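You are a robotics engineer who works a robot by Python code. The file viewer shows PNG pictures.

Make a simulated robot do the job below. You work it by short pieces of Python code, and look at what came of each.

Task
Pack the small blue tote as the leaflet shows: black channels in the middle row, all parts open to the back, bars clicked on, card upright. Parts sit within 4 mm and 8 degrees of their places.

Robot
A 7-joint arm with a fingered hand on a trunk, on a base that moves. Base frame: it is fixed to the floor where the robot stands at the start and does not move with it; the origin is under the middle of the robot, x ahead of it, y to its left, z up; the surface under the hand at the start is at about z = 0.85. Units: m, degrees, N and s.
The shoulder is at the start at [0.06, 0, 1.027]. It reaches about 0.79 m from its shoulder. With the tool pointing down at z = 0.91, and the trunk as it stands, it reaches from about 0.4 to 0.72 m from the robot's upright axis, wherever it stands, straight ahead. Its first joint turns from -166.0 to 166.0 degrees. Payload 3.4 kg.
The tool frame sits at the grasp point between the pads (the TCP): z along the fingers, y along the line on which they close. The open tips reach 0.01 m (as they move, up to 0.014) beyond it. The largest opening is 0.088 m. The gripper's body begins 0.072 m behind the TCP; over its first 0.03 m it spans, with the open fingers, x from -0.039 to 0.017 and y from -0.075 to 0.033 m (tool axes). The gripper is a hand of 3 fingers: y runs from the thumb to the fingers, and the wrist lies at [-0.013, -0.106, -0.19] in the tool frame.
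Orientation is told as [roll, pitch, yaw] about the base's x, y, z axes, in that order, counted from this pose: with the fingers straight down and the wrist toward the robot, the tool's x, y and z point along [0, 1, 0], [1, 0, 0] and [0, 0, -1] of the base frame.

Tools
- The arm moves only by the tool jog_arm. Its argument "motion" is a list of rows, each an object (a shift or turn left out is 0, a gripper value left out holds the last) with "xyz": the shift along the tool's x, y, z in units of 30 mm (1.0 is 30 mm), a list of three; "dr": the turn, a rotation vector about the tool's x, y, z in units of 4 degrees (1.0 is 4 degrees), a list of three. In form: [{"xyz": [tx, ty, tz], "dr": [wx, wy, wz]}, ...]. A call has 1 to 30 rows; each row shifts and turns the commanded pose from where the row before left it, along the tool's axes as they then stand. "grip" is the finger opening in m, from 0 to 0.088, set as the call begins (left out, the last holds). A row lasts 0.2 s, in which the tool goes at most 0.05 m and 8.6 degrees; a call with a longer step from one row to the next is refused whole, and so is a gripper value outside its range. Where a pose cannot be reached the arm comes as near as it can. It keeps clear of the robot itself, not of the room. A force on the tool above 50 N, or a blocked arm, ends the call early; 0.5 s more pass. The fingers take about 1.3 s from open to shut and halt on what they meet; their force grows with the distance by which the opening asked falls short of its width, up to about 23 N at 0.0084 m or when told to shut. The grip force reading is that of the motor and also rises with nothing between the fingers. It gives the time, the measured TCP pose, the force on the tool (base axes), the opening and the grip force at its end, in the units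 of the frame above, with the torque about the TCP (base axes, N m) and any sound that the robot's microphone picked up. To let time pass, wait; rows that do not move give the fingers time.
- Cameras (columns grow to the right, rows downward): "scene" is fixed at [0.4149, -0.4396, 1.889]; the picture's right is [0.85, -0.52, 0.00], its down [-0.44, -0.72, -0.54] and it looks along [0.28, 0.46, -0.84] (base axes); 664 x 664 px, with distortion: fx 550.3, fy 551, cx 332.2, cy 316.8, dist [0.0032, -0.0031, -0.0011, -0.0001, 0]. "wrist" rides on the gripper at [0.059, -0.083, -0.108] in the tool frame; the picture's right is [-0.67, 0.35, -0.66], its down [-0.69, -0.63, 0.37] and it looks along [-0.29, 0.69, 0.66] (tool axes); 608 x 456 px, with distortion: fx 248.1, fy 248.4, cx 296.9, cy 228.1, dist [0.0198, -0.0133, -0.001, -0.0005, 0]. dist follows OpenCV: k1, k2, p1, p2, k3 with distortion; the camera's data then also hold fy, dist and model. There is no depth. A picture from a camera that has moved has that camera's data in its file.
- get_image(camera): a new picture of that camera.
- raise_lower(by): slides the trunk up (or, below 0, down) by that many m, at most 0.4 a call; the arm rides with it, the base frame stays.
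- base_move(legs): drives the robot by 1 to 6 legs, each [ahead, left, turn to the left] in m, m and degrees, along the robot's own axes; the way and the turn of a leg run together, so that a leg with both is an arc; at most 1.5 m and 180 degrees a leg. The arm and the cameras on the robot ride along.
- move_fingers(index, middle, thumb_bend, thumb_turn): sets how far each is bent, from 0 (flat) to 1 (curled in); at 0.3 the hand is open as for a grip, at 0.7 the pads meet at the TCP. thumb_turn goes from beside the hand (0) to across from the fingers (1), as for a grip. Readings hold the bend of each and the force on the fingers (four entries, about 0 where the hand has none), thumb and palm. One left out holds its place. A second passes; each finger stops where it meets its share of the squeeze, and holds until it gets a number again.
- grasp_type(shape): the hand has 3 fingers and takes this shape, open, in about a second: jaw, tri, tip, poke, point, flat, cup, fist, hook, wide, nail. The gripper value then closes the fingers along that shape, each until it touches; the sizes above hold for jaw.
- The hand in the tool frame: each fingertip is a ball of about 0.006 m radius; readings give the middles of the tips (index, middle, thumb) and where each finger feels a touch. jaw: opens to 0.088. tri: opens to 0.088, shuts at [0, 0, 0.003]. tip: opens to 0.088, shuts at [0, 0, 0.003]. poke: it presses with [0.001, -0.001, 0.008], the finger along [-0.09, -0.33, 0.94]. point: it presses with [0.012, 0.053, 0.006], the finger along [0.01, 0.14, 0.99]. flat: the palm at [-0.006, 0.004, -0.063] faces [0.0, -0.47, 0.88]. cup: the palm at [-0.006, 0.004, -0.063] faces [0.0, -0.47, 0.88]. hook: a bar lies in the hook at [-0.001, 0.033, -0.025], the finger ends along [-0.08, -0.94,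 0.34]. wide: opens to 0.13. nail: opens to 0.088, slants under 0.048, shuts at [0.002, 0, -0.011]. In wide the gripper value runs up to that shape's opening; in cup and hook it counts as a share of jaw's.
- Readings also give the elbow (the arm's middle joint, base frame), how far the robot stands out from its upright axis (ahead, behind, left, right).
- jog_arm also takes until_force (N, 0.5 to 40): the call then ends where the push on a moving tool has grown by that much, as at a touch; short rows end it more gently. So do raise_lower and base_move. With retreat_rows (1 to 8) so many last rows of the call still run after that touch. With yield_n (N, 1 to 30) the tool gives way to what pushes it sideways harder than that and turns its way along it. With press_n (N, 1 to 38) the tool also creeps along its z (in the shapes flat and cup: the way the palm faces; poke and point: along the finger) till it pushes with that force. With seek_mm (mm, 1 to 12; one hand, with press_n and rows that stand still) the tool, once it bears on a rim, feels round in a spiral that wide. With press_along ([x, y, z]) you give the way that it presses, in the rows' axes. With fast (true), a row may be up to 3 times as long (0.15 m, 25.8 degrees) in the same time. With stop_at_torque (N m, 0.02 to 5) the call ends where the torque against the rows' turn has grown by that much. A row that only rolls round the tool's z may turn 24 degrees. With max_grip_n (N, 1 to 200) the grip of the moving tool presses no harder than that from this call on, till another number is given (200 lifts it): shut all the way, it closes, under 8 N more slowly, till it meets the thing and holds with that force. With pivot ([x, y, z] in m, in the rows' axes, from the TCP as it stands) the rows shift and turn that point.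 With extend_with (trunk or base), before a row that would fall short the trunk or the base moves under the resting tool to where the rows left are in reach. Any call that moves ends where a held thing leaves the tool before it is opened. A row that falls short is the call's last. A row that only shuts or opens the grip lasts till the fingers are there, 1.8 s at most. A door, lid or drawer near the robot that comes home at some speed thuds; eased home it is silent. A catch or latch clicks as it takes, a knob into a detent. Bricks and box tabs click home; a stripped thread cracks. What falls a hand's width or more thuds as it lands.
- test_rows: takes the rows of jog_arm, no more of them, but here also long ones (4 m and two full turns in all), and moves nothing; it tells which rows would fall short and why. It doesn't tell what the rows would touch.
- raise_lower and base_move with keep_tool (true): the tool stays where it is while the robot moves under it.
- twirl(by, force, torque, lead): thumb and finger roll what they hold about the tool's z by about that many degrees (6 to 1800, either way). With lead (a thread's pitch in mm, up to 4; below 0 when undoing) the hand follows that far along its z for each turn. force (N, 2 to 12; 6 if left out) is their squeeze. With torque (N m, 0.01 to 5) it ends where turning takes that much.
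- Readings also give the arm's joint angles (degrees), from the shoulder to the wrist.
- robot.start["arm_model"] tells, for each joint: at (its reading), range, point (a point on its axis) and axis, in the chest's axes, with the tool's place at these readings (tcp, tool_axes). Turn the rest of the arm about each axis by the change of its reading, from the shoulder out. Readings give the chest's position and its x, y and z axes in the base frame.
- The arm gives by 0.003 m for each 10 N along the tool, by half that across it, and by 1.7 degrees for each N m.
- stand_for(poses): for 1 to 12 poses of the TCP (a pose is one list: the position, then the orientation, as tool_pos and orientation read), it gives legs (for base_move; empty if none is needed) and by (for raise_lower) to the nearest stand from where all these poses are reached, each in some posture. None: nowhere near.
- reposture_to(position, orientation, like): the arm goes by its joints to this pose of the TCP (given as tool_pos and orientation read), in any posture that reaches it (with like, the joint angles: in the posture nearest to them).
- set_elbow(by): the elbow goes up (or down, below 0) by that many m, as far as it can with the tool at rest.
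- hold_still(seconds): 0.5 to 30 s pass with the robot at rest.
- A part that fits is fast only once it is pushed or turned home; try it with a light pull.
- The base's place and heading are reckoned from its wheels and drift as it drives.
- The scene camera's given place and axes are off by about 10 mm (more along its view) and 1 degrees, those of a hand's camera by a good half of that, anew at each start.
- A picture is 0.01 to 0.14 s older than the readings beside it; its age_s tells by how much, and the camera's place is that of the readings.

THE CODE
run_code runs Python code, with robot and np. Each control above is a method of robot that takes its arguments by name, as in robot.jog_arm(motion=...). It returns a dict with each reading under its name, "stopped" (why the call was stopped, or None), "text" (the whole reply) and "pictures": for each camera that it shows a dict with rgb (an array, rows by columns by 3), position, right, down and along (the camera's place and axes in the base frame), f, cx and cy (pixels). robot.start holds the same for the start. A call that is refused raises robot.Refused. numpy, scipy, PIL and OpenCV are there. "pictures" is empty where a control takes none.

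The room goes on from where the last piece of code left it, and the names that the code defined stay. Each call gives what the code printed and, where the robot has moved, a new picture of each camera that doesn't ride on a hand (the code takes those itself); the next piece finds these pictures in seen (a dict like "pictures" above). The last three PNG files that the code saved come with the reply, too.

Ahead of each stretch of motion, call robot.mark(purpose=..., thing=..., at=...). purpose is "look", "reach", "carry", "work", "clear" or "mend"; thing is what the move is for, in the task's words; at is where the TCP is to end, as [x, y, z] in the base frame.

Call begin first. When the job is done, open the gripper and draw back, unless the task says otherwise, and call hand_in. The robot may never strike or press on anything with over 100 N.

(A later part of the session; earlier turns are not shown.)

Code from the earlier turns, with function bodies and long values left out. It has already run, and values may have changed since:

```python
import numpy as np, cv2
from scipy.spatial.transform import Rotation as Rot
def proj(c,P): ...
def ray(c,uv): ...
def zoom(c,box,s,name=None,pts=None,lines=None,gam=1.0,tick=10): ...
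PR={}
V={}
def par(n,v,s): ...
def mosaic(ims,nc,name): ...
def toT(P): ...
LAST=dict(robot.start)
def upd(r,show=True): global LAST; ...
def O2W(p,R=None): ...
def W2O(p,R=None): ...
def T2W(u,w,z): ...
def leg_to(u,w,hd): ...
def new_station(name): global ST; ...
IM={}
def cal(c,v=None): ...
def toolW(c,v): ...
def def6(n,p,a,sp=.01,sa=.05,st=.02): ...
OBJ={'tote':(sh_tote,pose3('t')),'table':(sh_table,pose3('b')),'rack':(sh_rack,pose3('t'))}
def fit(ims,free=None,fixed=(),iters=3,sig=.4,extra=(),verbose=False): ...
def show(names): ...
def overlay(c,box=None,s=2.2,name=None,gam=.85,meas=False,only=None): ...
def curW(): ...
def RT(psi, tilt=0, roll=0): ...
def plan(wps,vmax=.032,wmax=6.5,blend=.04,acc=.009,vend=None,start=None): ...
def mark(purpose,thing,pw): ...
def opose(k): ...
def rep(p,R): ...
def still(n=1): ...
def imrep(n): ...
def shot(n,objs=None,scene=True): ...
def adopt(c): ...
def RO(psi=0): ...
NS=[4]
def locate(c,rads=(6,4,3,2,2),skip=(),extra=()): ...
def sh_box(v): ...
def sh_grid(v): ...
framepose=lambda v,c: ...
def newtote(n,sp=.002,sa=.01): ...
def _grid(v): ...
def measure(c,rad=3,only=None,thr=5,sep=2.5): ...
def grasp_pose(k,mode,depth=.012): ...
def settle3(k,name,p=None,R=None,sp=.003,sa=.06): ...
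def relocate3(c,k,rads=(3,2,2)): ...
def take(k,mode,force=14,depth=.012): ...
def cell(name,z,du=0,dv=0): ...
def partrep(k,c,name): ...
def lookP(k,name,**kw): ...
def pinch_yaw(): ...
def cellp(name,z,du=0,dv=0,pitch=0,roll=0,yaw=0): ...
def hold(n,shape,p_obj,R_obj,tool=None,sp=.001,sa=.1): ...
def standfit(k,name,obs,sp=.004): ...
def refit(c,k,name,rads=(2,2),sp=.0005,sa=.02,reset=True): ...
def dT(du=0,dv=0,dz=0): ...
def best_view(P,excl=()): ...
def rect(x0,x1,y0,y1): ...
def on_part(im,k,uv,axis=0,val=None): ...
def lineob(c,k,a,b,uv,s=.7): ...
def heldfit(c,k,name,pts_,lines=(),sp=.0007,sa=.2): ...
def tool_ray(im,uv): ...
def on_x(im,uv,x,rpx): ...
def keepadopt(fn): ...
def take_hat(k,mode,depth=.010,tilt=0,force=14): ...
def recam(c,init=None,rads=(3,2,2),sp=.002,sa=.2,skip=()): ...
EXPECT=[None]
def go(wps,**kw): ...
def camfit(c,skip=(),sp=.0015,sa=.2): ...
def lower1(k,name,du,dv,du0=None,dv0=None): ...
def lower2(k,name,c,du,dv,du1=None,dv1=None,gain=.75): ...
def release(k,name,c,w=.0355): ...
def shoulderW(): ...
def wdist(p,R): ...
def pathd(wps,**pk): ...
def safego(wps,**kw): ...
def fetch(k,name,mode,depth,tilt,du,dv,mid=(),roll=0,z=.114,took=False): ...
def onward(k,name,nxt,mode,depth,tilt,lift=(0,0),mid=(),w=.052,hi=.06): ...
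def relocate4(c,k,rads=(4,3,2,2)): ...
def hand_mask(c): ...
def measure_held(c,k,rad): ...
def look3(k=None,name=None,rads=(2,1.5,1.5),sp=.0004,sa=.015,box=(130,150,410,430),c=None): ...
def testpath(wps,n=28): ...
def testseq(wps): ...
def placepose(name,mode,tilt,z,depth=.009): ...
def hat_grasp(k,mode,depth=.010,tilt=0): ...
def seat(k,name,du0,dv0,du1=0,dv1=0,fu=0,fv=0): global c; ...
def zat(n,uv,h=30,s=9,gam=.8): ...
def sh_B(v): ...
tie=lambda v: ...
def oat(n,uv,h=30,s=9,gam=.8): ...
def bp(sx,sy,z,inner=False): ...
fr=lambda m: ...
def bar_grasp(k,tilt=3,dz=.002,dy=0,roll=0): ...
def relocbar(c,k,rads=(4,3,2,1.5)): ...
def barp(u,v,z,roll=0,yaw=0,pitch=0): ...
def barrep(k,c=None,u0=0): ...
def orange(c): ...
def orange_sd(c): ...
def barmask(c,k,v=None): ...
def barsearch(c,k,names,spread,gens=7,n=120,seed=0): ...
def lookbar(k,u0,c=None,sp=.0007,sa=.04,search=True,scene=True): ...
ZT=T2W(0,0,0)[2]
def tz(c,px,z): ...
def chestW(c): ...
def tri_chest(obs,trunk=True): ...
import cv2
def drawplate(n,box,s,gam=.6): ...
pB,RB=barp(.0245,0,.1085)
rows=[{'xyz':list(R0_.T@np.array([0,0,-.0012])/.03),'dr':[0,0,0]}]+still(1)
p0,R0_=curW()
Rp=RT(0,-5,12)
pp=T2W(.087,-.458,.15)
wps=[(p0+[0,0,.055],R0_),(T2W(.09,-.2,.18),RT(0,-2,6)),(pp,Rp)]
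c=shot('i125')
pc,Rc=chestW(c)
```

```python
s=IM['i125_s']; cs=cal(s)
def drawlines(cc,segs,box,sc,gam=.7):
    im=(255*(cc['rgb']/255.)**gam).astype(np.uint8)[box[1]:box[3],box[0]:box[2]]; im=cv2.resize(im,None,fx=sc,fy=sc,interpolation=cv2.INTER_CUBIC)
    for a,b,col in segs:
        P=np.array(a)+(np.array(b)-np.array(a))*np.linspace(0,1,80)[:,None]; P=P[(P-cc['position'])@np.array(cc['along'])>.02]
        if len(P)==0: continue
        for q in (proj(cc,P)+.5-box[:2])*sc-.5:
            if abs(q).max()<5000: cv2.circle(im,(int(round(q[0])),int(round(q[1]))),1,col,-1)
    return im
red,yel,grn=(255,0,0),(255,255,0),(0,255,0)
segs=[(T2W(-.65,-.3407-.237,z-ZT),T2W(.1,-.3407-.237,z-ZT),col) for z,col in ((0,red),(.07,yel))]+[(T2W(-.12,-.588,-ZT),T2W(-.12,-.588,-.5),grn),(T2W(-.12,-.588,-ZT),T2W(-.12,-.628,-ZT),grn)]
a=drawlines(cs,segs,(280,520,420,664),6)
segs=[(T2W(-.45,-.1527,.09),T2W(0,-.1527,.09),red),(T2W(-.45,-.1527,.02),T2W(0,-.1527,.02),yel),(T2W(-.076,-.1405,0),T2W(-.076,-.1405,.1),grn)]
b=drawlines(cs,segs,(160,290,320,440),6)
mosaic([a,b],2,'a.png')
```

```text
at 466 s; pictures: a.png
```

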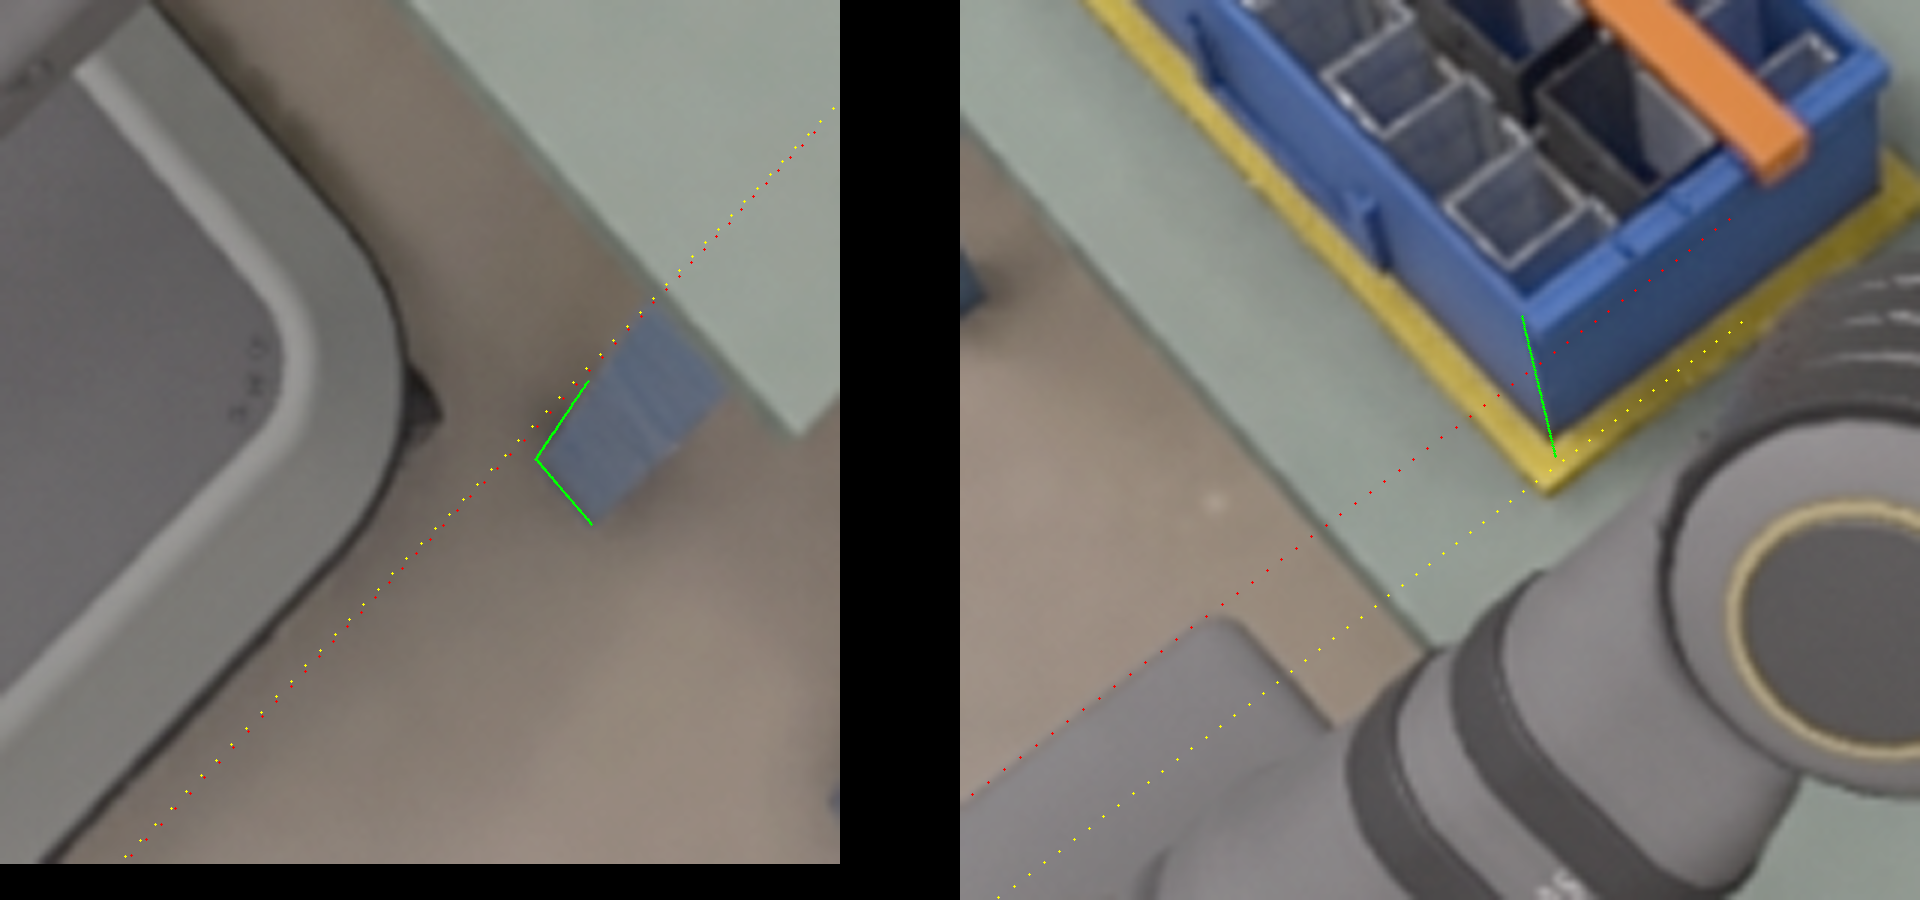

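```python
mark('reach','orange bar',T2W(.263,-.629,.143))
r=upd(robot.raise_lower(by=-.007))
lg=leg_to(-.197,-.3407,0.03); print(lg); lg=[lg[0],0.,0.]
r=upd(robot.base_move(legs=[lg])); print(r['stopped'],[l for l in r['text'].split('\n') if 'heard' in l or 'bump' in l]); new_station('D')
c=shot('i126'); NS[0]=127; locate(c,rads=(8,6,4,3,2,2))
pc,Rc=chestW(c); print('chest T',(toT(pc)[0]*1000).round(1),np.degrees(np.arctan2(Rc[1,0],Rc[0,0])-V['ta']).round(2),LAST['robot x, y, heading'])
mosaic([overlay(c,(0,0,608,456),1.6),overlay(IM['i126_s'],(160,200,400,480),2.6,only=['tote','frame','B1'])],2,'a.png')
```

```text
t 467.3 pos [0.8082, -0.3609, 0.9924] ori [12.0, -4.8, 12.2] F [-0.3, 0.4, -0.5] T [0.0, 0.01, 0.0] w 0.0313 gf 0.0 q [10.0, 43.4, -55.0, 92.9, 84.9, 71.6, -90.4]  
[0.18524523225998024, -0.00460714777065499, -0.10046083250711517]
t 476.3 pos [0.9876, -0.32, 0.9922] ori [11.9, -4.9, 12.5] F [0.3, 0.2, -0.7] T [-0.01, 0.0, 0.01] w 0.0313 gf 0.0 q [10.0, 43.5, -55.0, 93.0, 85.0, 71.5, -90.5]  
None []
(140, 0.094) i126 dt [ 0.01  0.   -0.01] dr [-0.01 -0.01 -0.  ]
D_x=6.00(1.44) D_y=0.02(1.66) D_a=-0.23(0.17)
chest T [-190.4 -338.5  250.8] 0.5 [0.4758, -0.133, 11.6]
at 476 s; pictures: scene, a.png
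```

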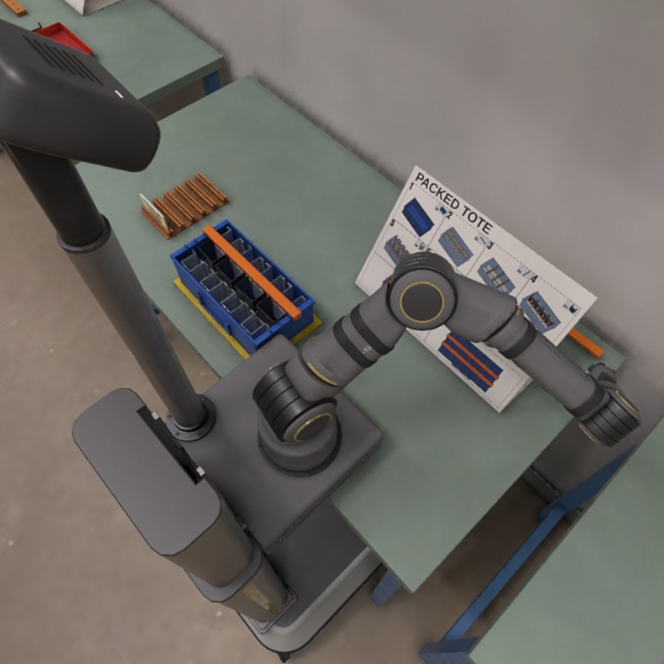

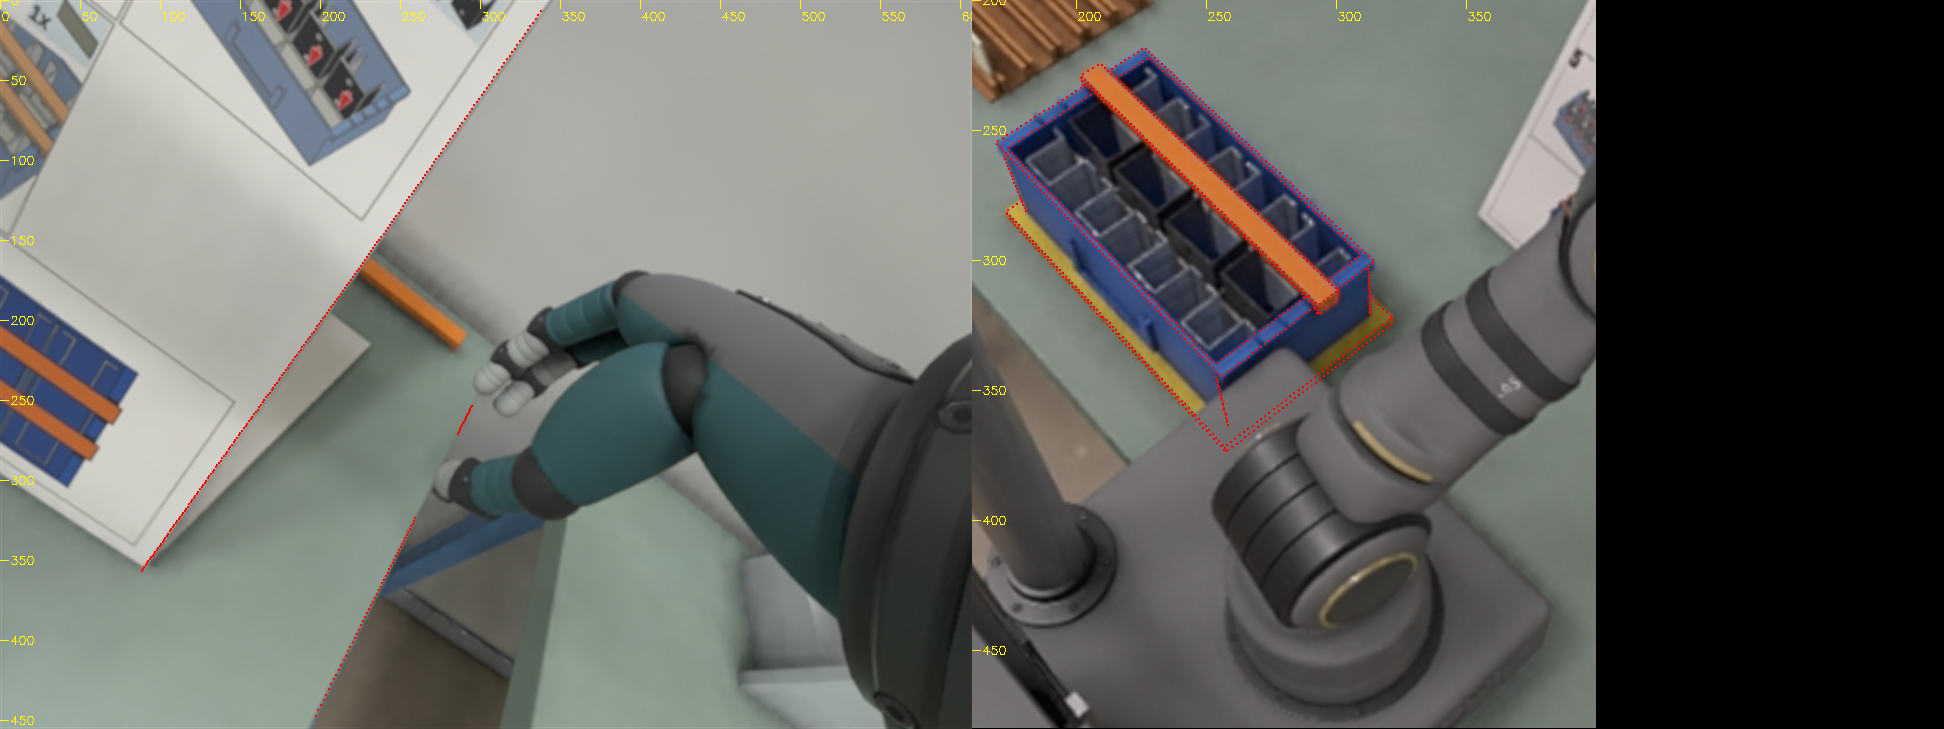

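```python
OBJ['B2']=(sh_B,def6('B2',T2W(.467,-.456,.0157),V['ta'],.01,.04,.002)); PR['B2z']=(ZT+.0157,.0006)
names=['i126','i126_s','i125','i125_s','i102','i124_s']
L=[IM[n] for n in names]
for c_ in L: c_['objs']['B2']=OBJ['B2']
ims=[overlay(IM['i126'],(200,140,320,240),6,only=['B2']),overlay(IM['i126_s'],(550,305,630,372),9,only=['B2']),overlay(IM['i102'],(440,320,520,420),6,only=['B2'])]
mosaic(ims,3,'a.png')
c_=IM['i106']; print('gusset foot',tz(c_,(290,340),.003),tz(c_,(292,385),.003),'base left edge',tz(c_,(247,310),.003),tz(c_,(210,441),.003))
mosaic([zoom(cal(c_),(190,220,460,456),4)],1,'b.png')
```

```text
gusset foot [ 303. -196.    3.] [ 263. -212.    3.] base left edge [ 314. -127.    3.] [ 215. -128.    3.]
at 476 s; pictures: b.png
```

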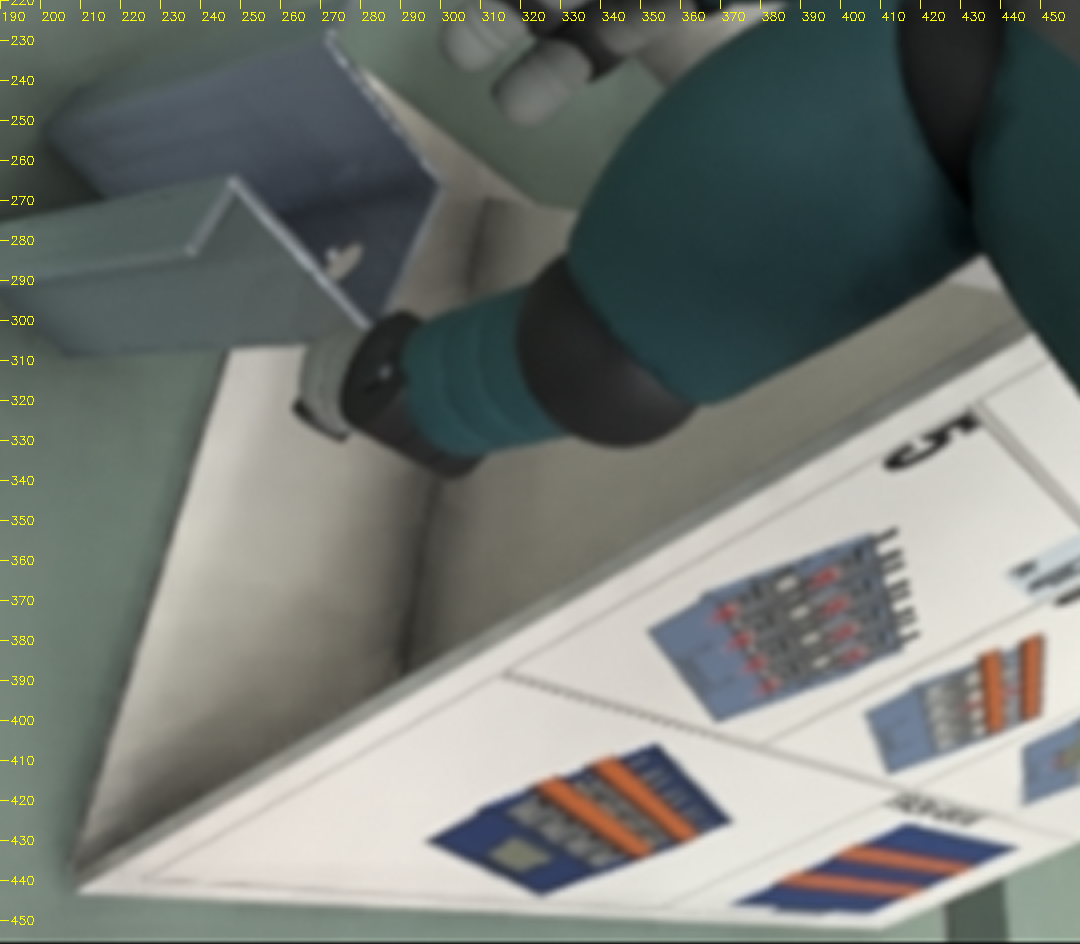

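```python
def leaf_occ_filter(c):
    # drop bar edge points hidden by the leaflet panel
    if 'B2' not in c['M']: return
    I,X,w,q=c['M']['B2']; cc=cal(c); P=np.array([T2W(.215,-.125,0),T2W(.215,-.55,0),T2W(.362,-.55,.266),T2W(.362,-.125,.266)])
    d=ray(cc,q); n=np.cross(P[1]-P[0],P[3]-P[0]); t=((P[0]-cc['position'])@n)/(d@n); H=toT(cc['position']+d*t[:,None])
    hid=(t>0)&(H[:,1]>-.553)&(H[:,1]<-.12)&(H[:,2]<.268)&(H[:,2]>0)
    c['M']['B2']=tuple(x[~hid] for x in (I,X,w,q))
L=[IM[n] for n in ('i126','i126_s','i125','i125_s','i102')]
for rad in (4,3,2,1.5):
    for c_ in L:
        measure(c_,rad,only=['B2']); leaf_occ_filter(c_)
    o=fit(L,free=lambda m:m in ['B2'+a for a in 'xyza'])
print(o,rep(*opose('B2'))); show(['B2x','B2y','B2z','B2a'])
ims=[overlay(IM['i126'],(200,140,320,240),6,only=['B2']),overlay(IM['i126_s'],(550,305,630,372),9,only=['B2']),overlay(IM['i102'],(440,320,520,420),6,only=['B2'])]
mosaic(ims,3,'a.png')
```

```text
(876, 0.156) (array([ 461.4, -456.4,   16.6]), array([0.  , 0.  , 1.36]))
B2x=1148.10(1.37) B2y=-125.48(0.38) B2z=865.47(0.35) B2a=12.43(0.68)
at 476 s; pictures: none, as the robot has not moved
```

View /workdir/runs/start0/a.png

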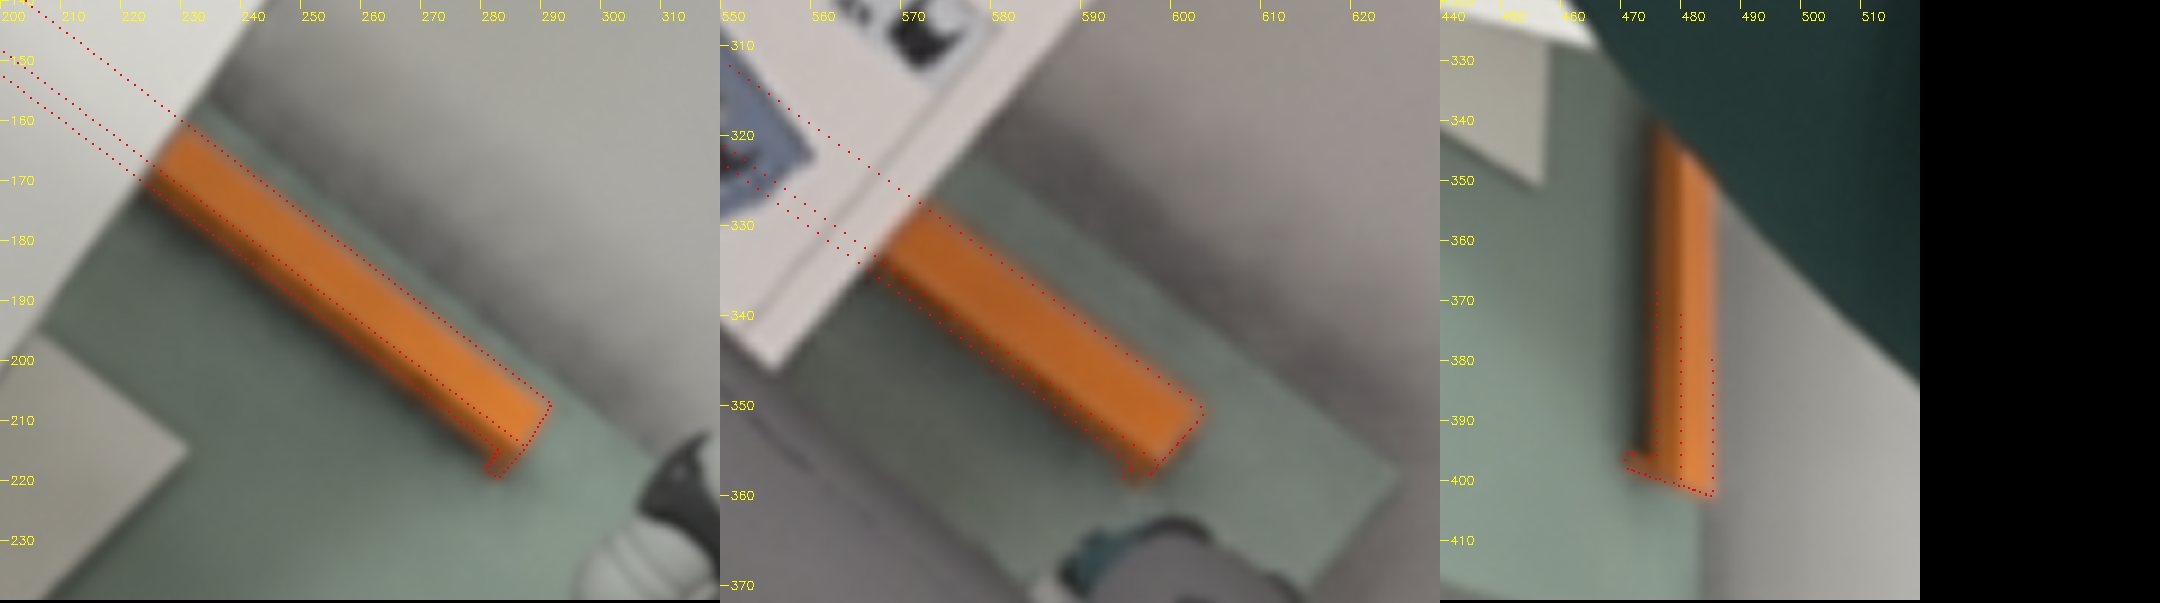

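```python
V['BT']=.008; V['BH']=.016
AM=robot.start['arm_model']
def fk(q):
    pts=np.array(AM['point']+[AM['tcp']],float); ax=np.array(AM['axis'],float); Rt=np.array(AM['tool_axes'],float).T
    for i in range(7):
        Q=Rot.from_rotvec(ax[i]/np.linalg.norm(ax[i])*np.radians(q[i]-AM['at'][i])).as_matrix(); o=pts[i].copy()
        pts[i:]=(pts[i:]-o)@Q.T+o; ax[i:]=ax[i:]@Q.T; Rt=Q@Rt
    return pts,ax,Rt
def chestnow():
    ch,A=shoulderW(); return O2W(ch,A.T)
def fkW(q,ch=None):
    p,A=ch or chestnow(); pts,ax,Rt=fk(q); return pts@A.T+p,ax@A.T,A@Rt
from scipy.optimize import least_squares
RNG=np.array(AM['range'])
def ik(p,R,q0,ch=None,w=.02):
    q0=np.array(q0,float)
    def res(q):
        pts,ax,Rt=fkW(q,ch); return np.r_[(pts[7]-p)*1000,np.degrees(Rot.from_matrix(Rt.T@R).as_rotvec())*3,(q-q0)*w]
    s=least_squares(res,np.clip(q0,RNG[:,0]+.01,RNG[:,1]-.01),bounds=(RNG[:,0],RNG[:,1])); return s.x,np.abs(s.fun[:6]).max()
def panel_dist(P):
    T_=toT(P); a=np.array([.215,0]); b=np.array([.364,.266]); d=b-a; x=T_[:,[0,2]]
    t=np.clip((x-a)@d/(d@d),0,1); e=np.linalg.norm(x-a-t[:,None]*d,axis=1); dv=np.maximum(0,np.maximum(-.549-T_[:,1],T_[:,1]+.125))
    return np.hypot(e,dv)-.003
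def clear(q,ch=None):
    pts,ax,Rt=fkW(q,ch); tcp=pts[7]; t=np.linspace(0,1,25)[:,None]; seg=lambda a,b:a+(b-a)*t
    cam=tcp+Rt@[.059,-.083,-.108]; base=tcp+Rt@[-.013,-.045,-.11]
    out={'fore':panel_dist(seg(pts[3],pts[5])).min()-.037,'wrist':panel_dist(seg(pts[5]-ax[5]*.015,pts[5]+ax[5]*.015)).min()-.045,'hand':panel_dist(seg(pts[5],base)).min()-.045,'cam':panel_dist(seg(cam,cam+Rt@[0,-.015,-.025])).min()-.027}
    return {k:int(round(x*1000)) for k,x in out.items()}
q=LAST['joint angles']; pts,ax,Rt=fkW(q); print((toT(pts)*1000).round(0),(toT(curW()[0])*1000).round(0),clear(q))
def pin(u,v,z,psi,tilt,roll):
    R=RT(psi,tilt,roll); return T2W(u,v,z)-R@[0,0,.003],R
path=[pin(.33,-.64,.085,0,-5,12),pin(.40,-.635,.045,0,-5,12),pin(.44,-.61,.036,0,-5,12),pin(.462,-.585,.032,1,-5,12),pin(.462,-.585,.012,1,-5,12),pin(.43,-.635,.015,-9,-5,12),pin(.385,-.69,.015,-19,-5,12),pin(.31,-.715,.015,-36,-5,12),pin(.22,-.69,.015,-60,-5,12),pin(.15,-.64,.015,-80,-5,12)]
for p,R in path:
    q,e=ik(p,R,q); print(round(wdist(p,R),3),round(e,1),q.round(0),clear(q),'elbow',(toT(fkW(q)[0][3])[0]*1000).round(0))
```

```text
[[-130. -338.   98.]
 [-130. -339.  251.]
 [ -77. -347.  308.]
 [  56. -398.  426.]
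 [ 104. -490.  408.]
 [ 154. -674.  316.]
 [ 201. -661.  265.]
 [ 274. -619.  143.]] [[ 272. -620.  143.]] {'fore': 201, 'wrist': 191, 'hand': 108, 'cam': 128}
0.49 0.0 [ 17.  57. -48.  77.  92.  68. -87.] {'fore': 149, 'wrist': 145, 'hand': 85, 'cam': 66} elbow [  86. -428.  372.]
0.538 0.0 [ 20.  71. -45.  55.  94.  63. -76.] {'fore': 89, 'wrist': 97, 'hand': 79, 'cam': 21} elbow [ 101. -447.  313.]
0.554 0.0 [ 19.  76. -45.  45.  93.  59. -67.] {'fore': 51, 'wrist': 62, 'hand': 62, 'cam': 5} elbow [ 107. -445.  289.]
0.561 0.0 [ 18.  79. -45.  40.  92.  58. -63.] {'fore': 24, 'wrist': 38, 'hand': 43, 'cam': 8} elbow [ 111. -440.  277.]
0.563 0.0 [ 19.  82. -44.  38.  93.  56. -64.] {'fore': 19, 'wrist': 40, 'hand': 44, 'cam': 17} elbow [ 111. -443.  265.]
0.546 0.0 [ 19.  76. -45.  50.  96.  53. -67.] {'fore': 55, 'wrist': 69, 'hand': 70, 'cam': 16} elbow [ 108. -443.  289.]
0.53 0.0 [ 21.  73. -46.  60.  99.  51. -69.] {'fore': 99, 'wrist': 113, 'hand': 107, 'cam': 47} elbow [ 101. -451.  304.]
0.47 0.0 [ 16.  64. -48.  85. 109.  44. -76.] {'fore': 135, 'wrist': 135, 'hand': 118, 'cam': 58} elbow [  98. -427.  346.]
0.37 0.0 [ -0.  56. -56. 114. 129.  34. -80.] {'fore': 152, 'wrist': 142, 'hand': 105, 'cam': 55} elbow [  97. -364.  381.]
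0.288 0.0 [-20.  53. -64. 134. 145.  25. -75.] {'fore': 174, 'wrist': 164, 'hand': 112, 'cam': 74} elbow [  86. -292.  394.]
at 476 s; pictures: none, as the robot has not moved
```

```python
cands=[]
for n,c_ in IM.items():
    if n.endswith('_s') or n+'_s' not in IM or 'rd' not in c_: continue
    try: p,R=toolW(c_,V)
    except Exception: continue
    cs=cal(IM[n+'_s']); cam=p+R@[.059,-.083,-.108]; d=cs['position']-cam; d/=np.linalg.norm(d); dt=R.T@d
    cands.append((n,dt.round(2),proj(cs,cam[None])[0].round(0)))
good=sorted(cands,key=lambda x:-x[1][0])[:40]
for g in good[:40:3]: print(g)
sel=[good[0][0],good[6][0],good[15][0],good[30][0]]+[x[0] for x in sorted(cands,key=lambda x:-x[1][1])[:1]]+[x[0] for x in sorted(cands,key=lambda x:x[1][1])[:1]]
ims=[]
for n in sel:
    p,R=toolW(IM[n],V); cs=cal(IM[n+'_s']); cam=p+R@[.059,-.083,-.108]; q_=proj(cs,cam[None])[0].astype(int)
    segs=[(cam,cam+R@(np.array(a)*.027),col) for a,col in (((1,0,0),red),((0,-1,0),grn),((0,0,-1),yel))]
    ims.append(drawlines(cs,segs,(q_[0]-50,q_[1]-50,q_[0]+50,q_[1]+50),6))
print(sel); mosaic(ims,3,'e.png')
```

```text
('i55', array([ 0.45,  0.4 , -0.8 ]), array([315., 241.]))
('i58', array([ 0.38,  0.38, -0.85]), array([310., 274.]))
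('i95', array([ 0.33, -0.53, -0.78]), array([261., 253.]))
('i89', array([ 0.28, -0.56, -0.78]), array([282., 306.]))
('r_H7', array([ 0.27, -0.5 , -0.82]), array([262., 283.]))
('i51', array([ 0.25, -0.56, -0.79]), array([219., 275.]))
('i92', array([ 0.23, -0.6 , -0.77]), array([236., 316.]))
('i99', array([ 0.22, -0.54, -0.81]), array([213., 285.]))
('i101', array([ 0.17, -0.49, -0.85]), array([222., 323.]))
('i124', array([-0.03, -0.3 , -0.95]), array([391., 384.]))
('i98', array([-0.17, -0.4 , -0.9 ]), array([415., 390.]))
('i39', array([-0.19,  0.65, -0.73]), array([244., 230.]))
('i83', array([-0.25,  0.57, -0.79]), array([183., 195.]))
('i82', array([-0.26,  0.6 , -0.76]), array([175., 170.]))
['i55', 'i95', 'i51', 'i98', 'b0', 'i91']
at 476 s; pictures: e.png
```

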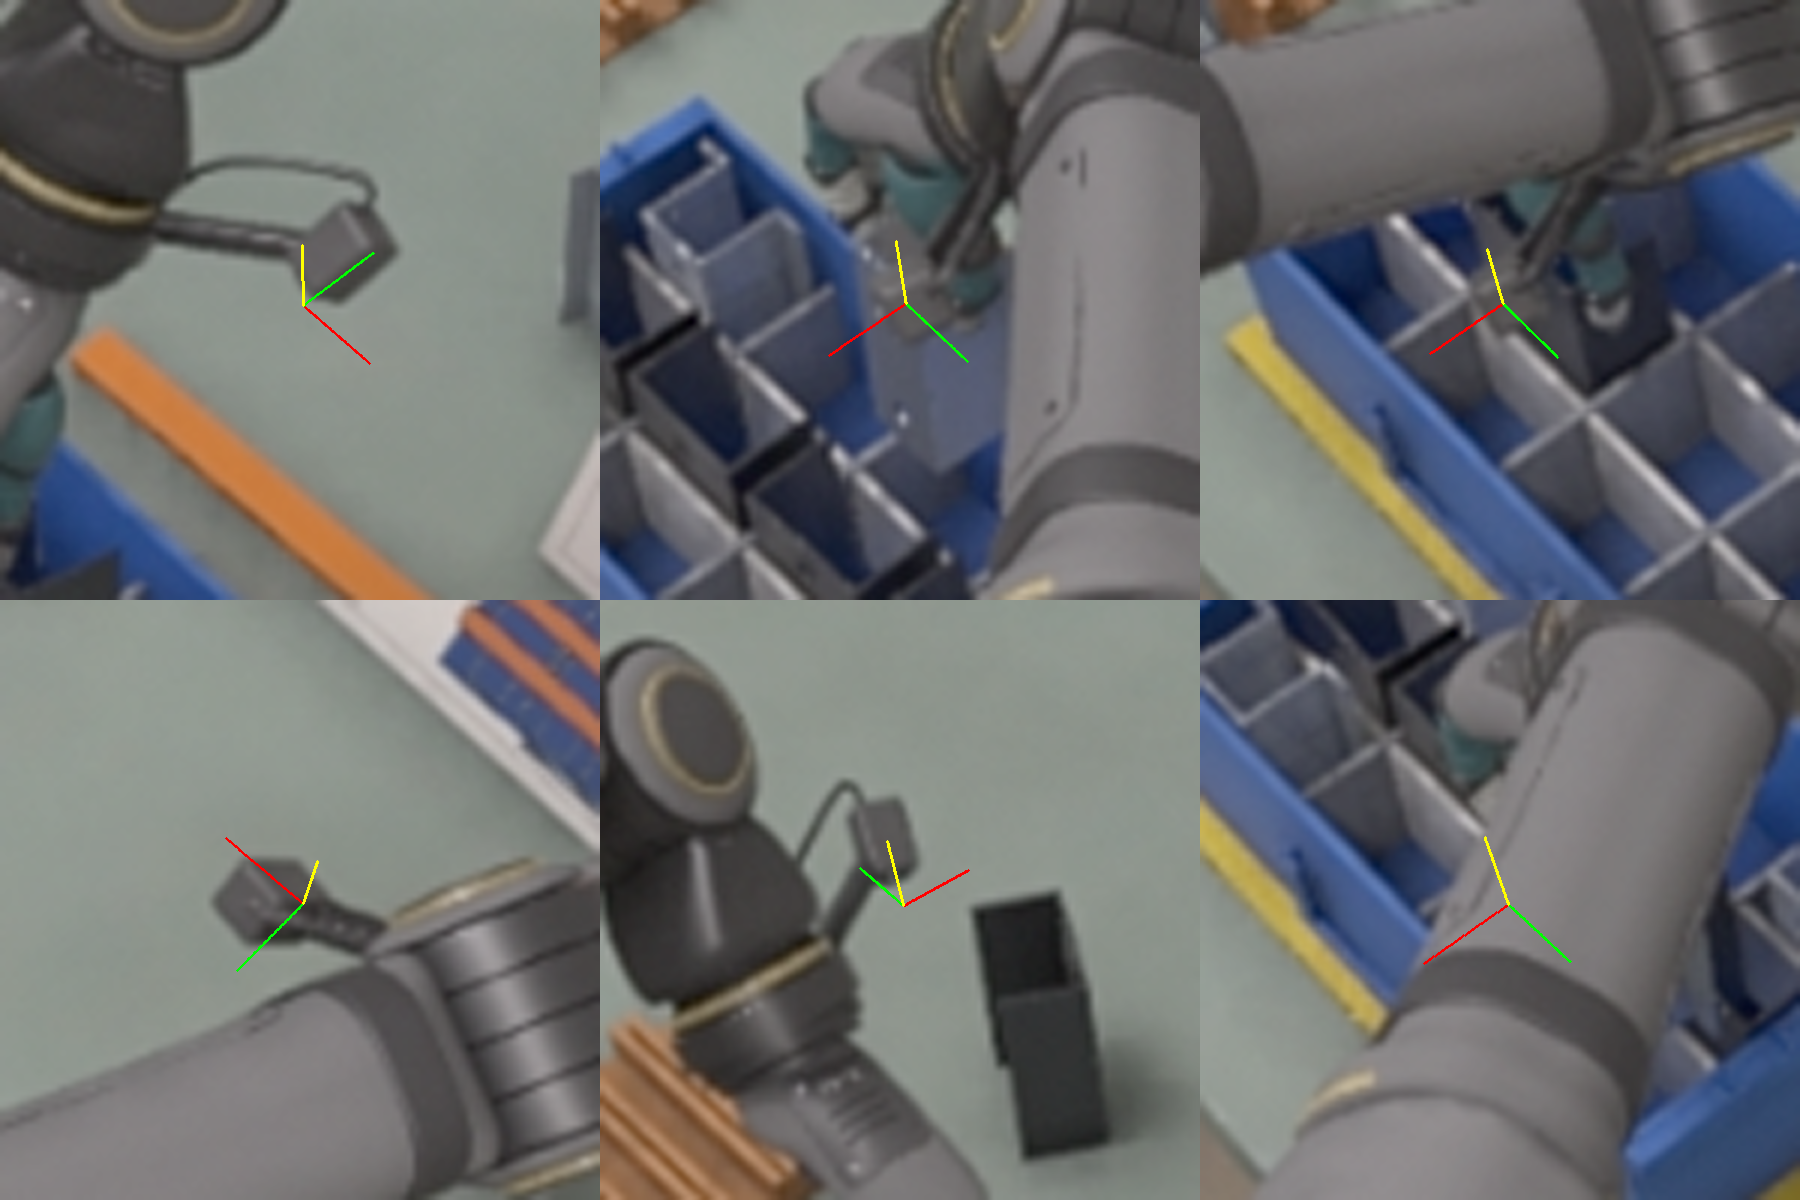

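```python
def clear(q,ch=None):
    pts,ax,Rt=fkW(q,ch); tcp=pts[7]; t=np.linspace(0,1,25)[:,None]; seg=lambda a,b:a+(b-a)*t
    cam=tcp+Rt@[.065,-.097,-.121]; base=tcp+Rt@[-.013,-.045,-.11]
    out={'fore':panel_dist(seg(pts[3],pts[5])).min()-.037,'wrist':panel_dist(seg(pts[5]-ax[5]*.015,pts[5]+ax[5]*.015)).min()-.045,'hand':panel_dist(seg(pts[5],base)).min()-.045,'cam':panel_dist(seg(cam,cam+Rt@[-.01,-.003,-.012])).min()-.021}
    return {k:int(round(x*1000)) for k,x in out.items()}
def simpath(wps,q=None,ch=None,start=None,**pk):
    q=np.array(q if q is not None else LAST['joint angles']); P=plan([W2O(np.array(p),R) for p,R in wps],start=start and W2O(*start),**pk); m={}; dm=[]
    for po,Ro in P:
        p,R=O2W(po,Ro); q,e=ik(p,R,q,ch); pts=fkW(q,ch)[0]; dm.append(np.linalg.norm(pts[5]-pts[1]))
        for k,x in clear(q,ch).items(): m[k]=min(m.get(k,999),x)
        m['err']=max(m.get('err',0),round(e,1))
    print(len(P),'rows',m,'wrist %.3f..%.3f'%(min(dm),max(dm)),q.round(0)); return q
app=[pin(.345,-.645,.065,0,-5,17),pin(.41,-.63,.036,0,-5,17)]
q=simpath(app)
q=simpath([pin(.445,-.606,.030,0,-5,16),pin(.462,-.590,.027,1,-5,13),pin(.462,-.590,.012,1,-5,13)],q,start=app[-1],vmax=.012,blend=.01)
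q=simpath([pin(.44,-.63,.015,-6,-5,13),pin(.39,-.69,.015,-18,-5,13),pin(.31,-.715,.015,-36,-5,13)],q,start=pin(.462,-.590,.012,1,-5,13),vmax=.012,blend=.03)
mark('reach','orange bar',app[-1][0])
r=safego(app,vmax=.025,grip=.036,kw=dict(until_force=4) if 0 else {})
c=shot('i127'); NS[0]=128; print(clear(LAST['joint angles']))
mosaic([overlay(c,(0,0,608,456),1.8)],1,'a.png')
```

```text
9 rows {'fore': 87, 'wrist': 103, 'hand': 88, 'cam': 31, 'err': 0} wrist 0.447..0.554 [ 25.  76. -43.  45.  94.  65. -69.]
8 rows {'fore': 25, 'wrist': 48, 'hand': 52, 'cam': 16, 'err': 0} wrist 0.555..0.567 [ 21.  84. -44.  33.  92.  57. -61.]
19 rows {'fore': 29, 'wrist': 51, 'hand': 55, 'cam': 24, 'err': 0} wrist 0.471..0.566 [ 17.  63. -46.  84. 108.  44. -76.]
   wrist distance 0.447..0.554
t 478.9 pos [1.1279, -0.3037, 0.8884] ori [16.9, -4.8, 11.5] F [-0.5, 0.5, 0.3] T [0.04, -0.03, -0.01] w 0.0333 gf 0.0 q [25.5, 76.5, -41.1, 43.5, 91.0, 64.5, -68.3]  
   {"joints allow a turn about the tool's z of": [90.0, -10.0]}
   rows 10 err mm [2.3 0.3 0.7] deg [-0.14  0.18  0.18] T-frame [ 412.  -631.    39.6]
{'fore': 85, 'wrist': 100, 'hand': 88, 'cam': 30}
at 479 s; pictures: scene, a.png
```

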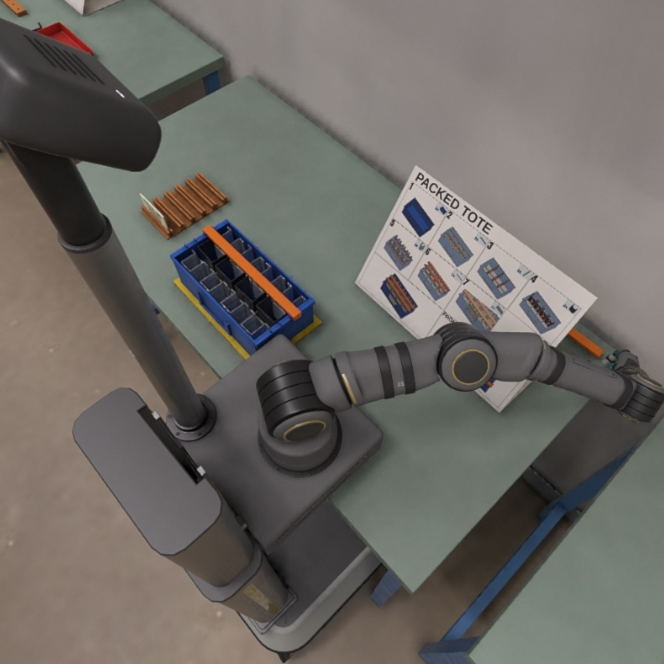

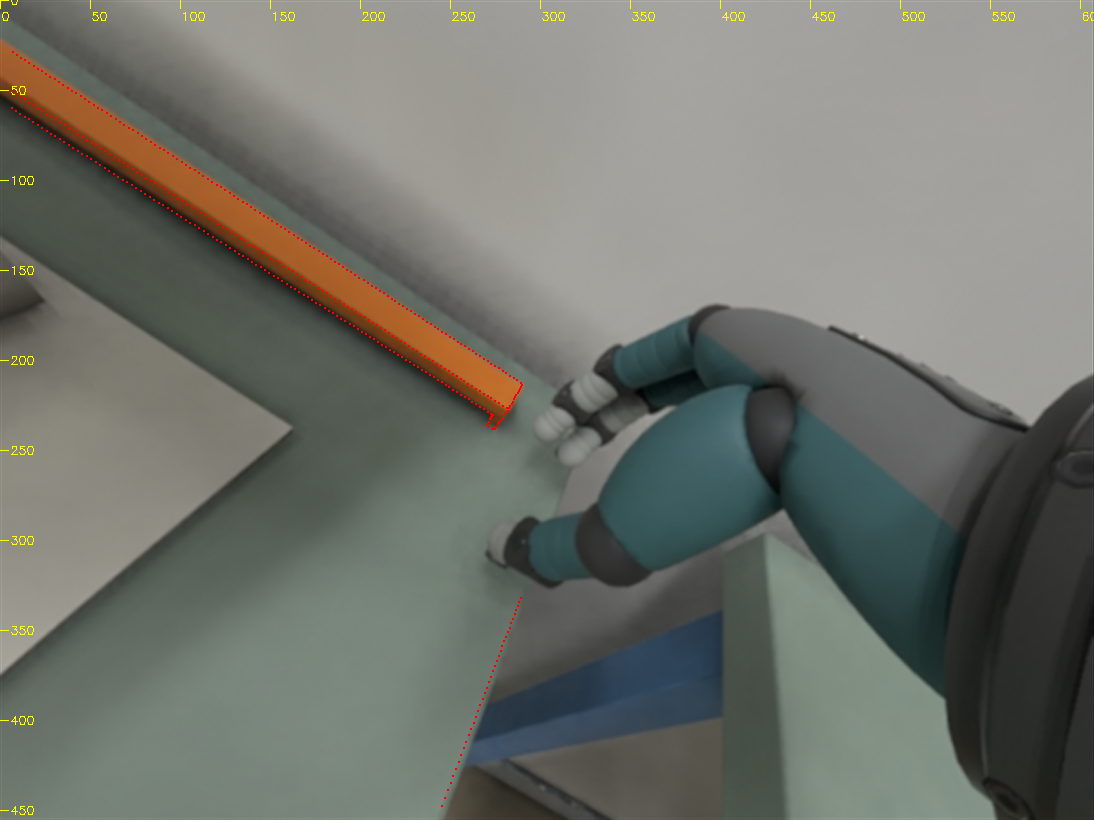

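```python
par('lbu',.403,.004); par('lbv',-.548,.004); par('lbz',.002,.001); par('lbe',.507,.004); par('lba',0,.01)
def sh_lb(v):
    u,w,z=v['lbu'],v['lbv'],v['lbz']
    return np.array([[(u,w,z),(u+v['lba']*.2,w+.2,z)],[(u,w,z),(u-.16,w+v['lba']*.16,z)],[(v['lbe'],-.645,0),(v['lbe']+v['lba']*.3,-.345,0)]]),[]
_t=(T2W(0,0,0),RO())
OBJ['lb']=(sh_lb,lambda v,c:_t)
n='i127'; c=IM[n]
L=[IM[m] for m in ('i126','i126_s','i125','i124_s','i102','i127')]
for c_ in L: c_['objs']['lb']=OBJ['lb']; c_['objs']['B2']=OBJ['B2']
for a in 'xyz': PR[n+'.'+a]=(0,.0015)
for a in 'abc': PR[n+'.'+a]=(0,np.radians(.2))
def hide(c,k):
    if k not in c['M']: return
    I,X,w,q=c['M'][k]; cc=cal(c); P=np.array([T2W(.215,-.125,0),T2W(.215,-.55,0),T2W(.362,-.55,.266),T2W(.362,-.125,.266)])
    d=ray(cc,q); nn=np.cross(P[1]-P[0],P[3]-P[0]); t=((P[0]-cc['position'])@nn)/(d@nn); H=toT(cc['position']+d*t[:,None])
    hid=(t>0)&(H[:,1]>-.553)&(H[:,1]<-.12)&(H[:,2]<.268)&(H[:,2]>0.004)
    c['M'][k]=tuple(x[~hid] for x in (I,X,w,q))
    if (~hid).sum()==0: c['M'].pop(k)
for rad in (5,3,2,1.5):
    for c_ in L:
        c_['M']={}; measure(c_,rad if c_ is c else 2,only=['B2','lb','table','leaf']); hide(c_,'B2'); hide(c_,'lb')
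    o=fit(L,free=lambda m:m in ['B2'+a for a in 'xyza'] or m.startswith('lb') or m.startswith(n+'.') or m.startswith('D_') or m.startswith('D0_'))
print(o,rep(*opose('B2'))); show(['B2x','B2y','B2z','B2a','lbu','lbv','lbz','lbe','lba','D_x','D_y','D_a']); imrep(n); adopt(c); EXPECT[0]=None
p,R=opose('B2'); print('right end',(toT(p+R@[0,-.153,0])[0]*1000).round(1),'tool',rep(*curW()))
mosaic([overlay(c,(0,0,400,456),2.2),overlay(c,(220,170,340,290),8)],2,'a.png')
```

```text
(1691, 0.103) (array([ 464.9, -455.8,   16.1]), array([0.  , 0.  , 0.35]))
B2x=1151.41(0.66) B2y=-124.26(0.26) B2z=864.94(0.36) B2a=11.43(0.19) lbu=401.64(0.67) lbv=-548.16(0.25) lbz=3.02(0.60) lbe=506.80(0.35) lba=0.72(0.13) D_x=7.70(0.42) D_y=0.00(0.78) D_a=-0.15(0.08)
i127 dt [-0.77  0.18 -1.05] dr [ 0.23 -0.21 -0.08]
right end [ 465.8 -608.8   16.1] tool (array([ 412.5, -630.3,   37.5]), array([174.72, -17.01,  91.71]))
at 479 s; pictures: a.png
```

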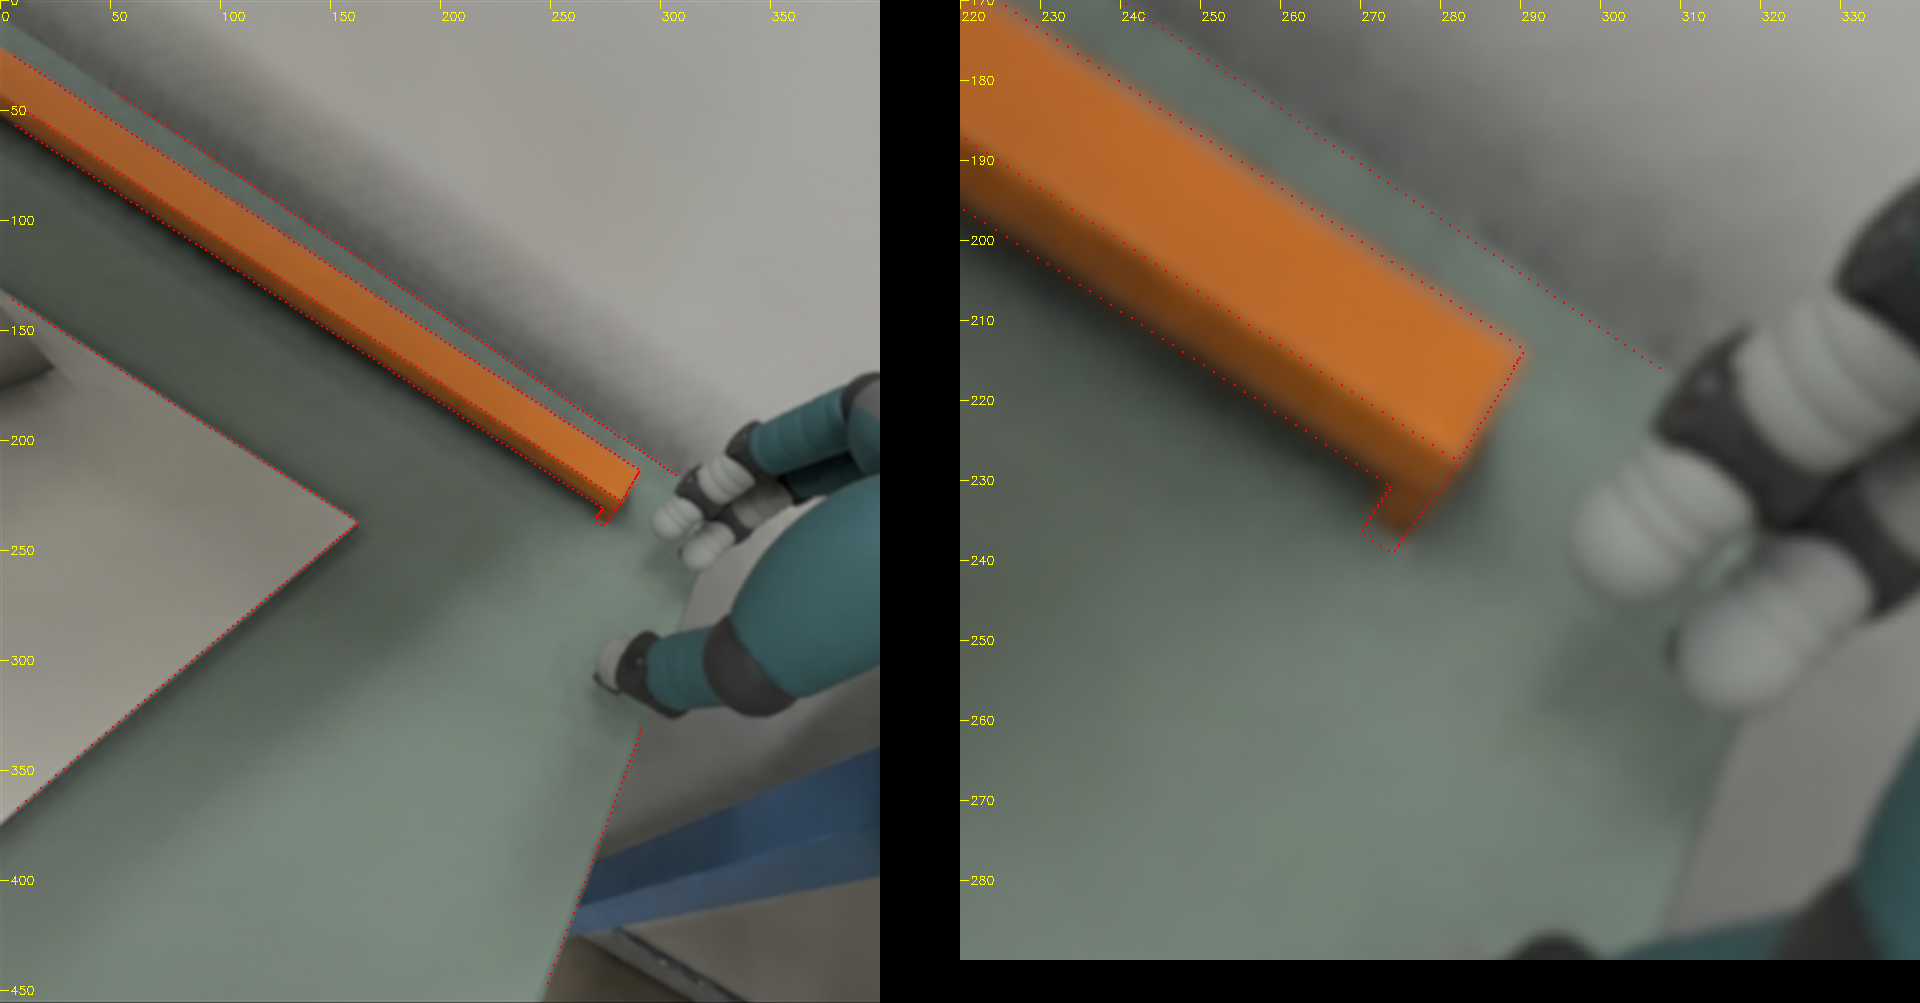

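```python
print(LAST['fingertips'])
wps=[pin(.445,-.606,.031,0,-5,16),pin(.4645,-.589,.028,.3,-5,13),pin(.4645,-.589,.0125,.3,-5,13)]
simpath(wps,vmax=.005,blend=.006)
mark('reach','orange bar',wps[-1][0])
r=safego(wps,vmax=.005,blend=.006,kw=dict(until_force=3))
c=shot('i128'); NS[0]=129; n='i128'; camfit(c); imrep(n); adopt(c); print(clear(LAST['joint angles']))
p,R=curW(); print('tips T',(toT(p+np.array(LAST['fingertips'])@R.T)*1000).round(1))
mosaic([overlay(c,(0,0,400,456),2.2),overlay(c,(220,190,370,340),6.6)],2,'a.png')
```

```text
[[0.0053, 0.0237, 0.0038], [-0.0086, 0.0234, 0.004], [-0.0002, -0.0246, 0.0037]]
17 rows {'fore': 22, 'wrist': 45, 'hand': 50, 'cam': 16, 'err': 0} wrist 0.555..0.565 [ 21.  82. -42.  35.  90.  56. -62.]
   wrist distance 0.555..0.566
t 483.4 pos [1.1698, -0.2524, 0.8656] ori [13.0, -4.8, 11.3] F [-0.9, 0.0, -0.1] T [-0.01, -0.02, 0.02] w 0.0333 gf 0.1 q [21.0, 81.9, -40.9, 34.6, 88.4, 55.5, -60.9]  
   {"joints allow a turn about the tool's z of": [70.0, 0.0]}
   rows 17 err mm [0.7 1.5 1.4] deg [-0.04  0.2  -0.23] T-frame [ 465.2 -588.3   16.8]
i128 dt [-0.66  0.02  0.21] dr [ 0.05 -0.15  0.04]
{'fore': 20, 'wrist': 43, 'hand': 48, 'cam': 27}
tips T [[ 488.1 -581.8   17.2]
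 [ 488.1 -595.3   13.9]
 [ 440.1 -587.3   11.9]]
at 483 s; pictures: scene, a.png
```

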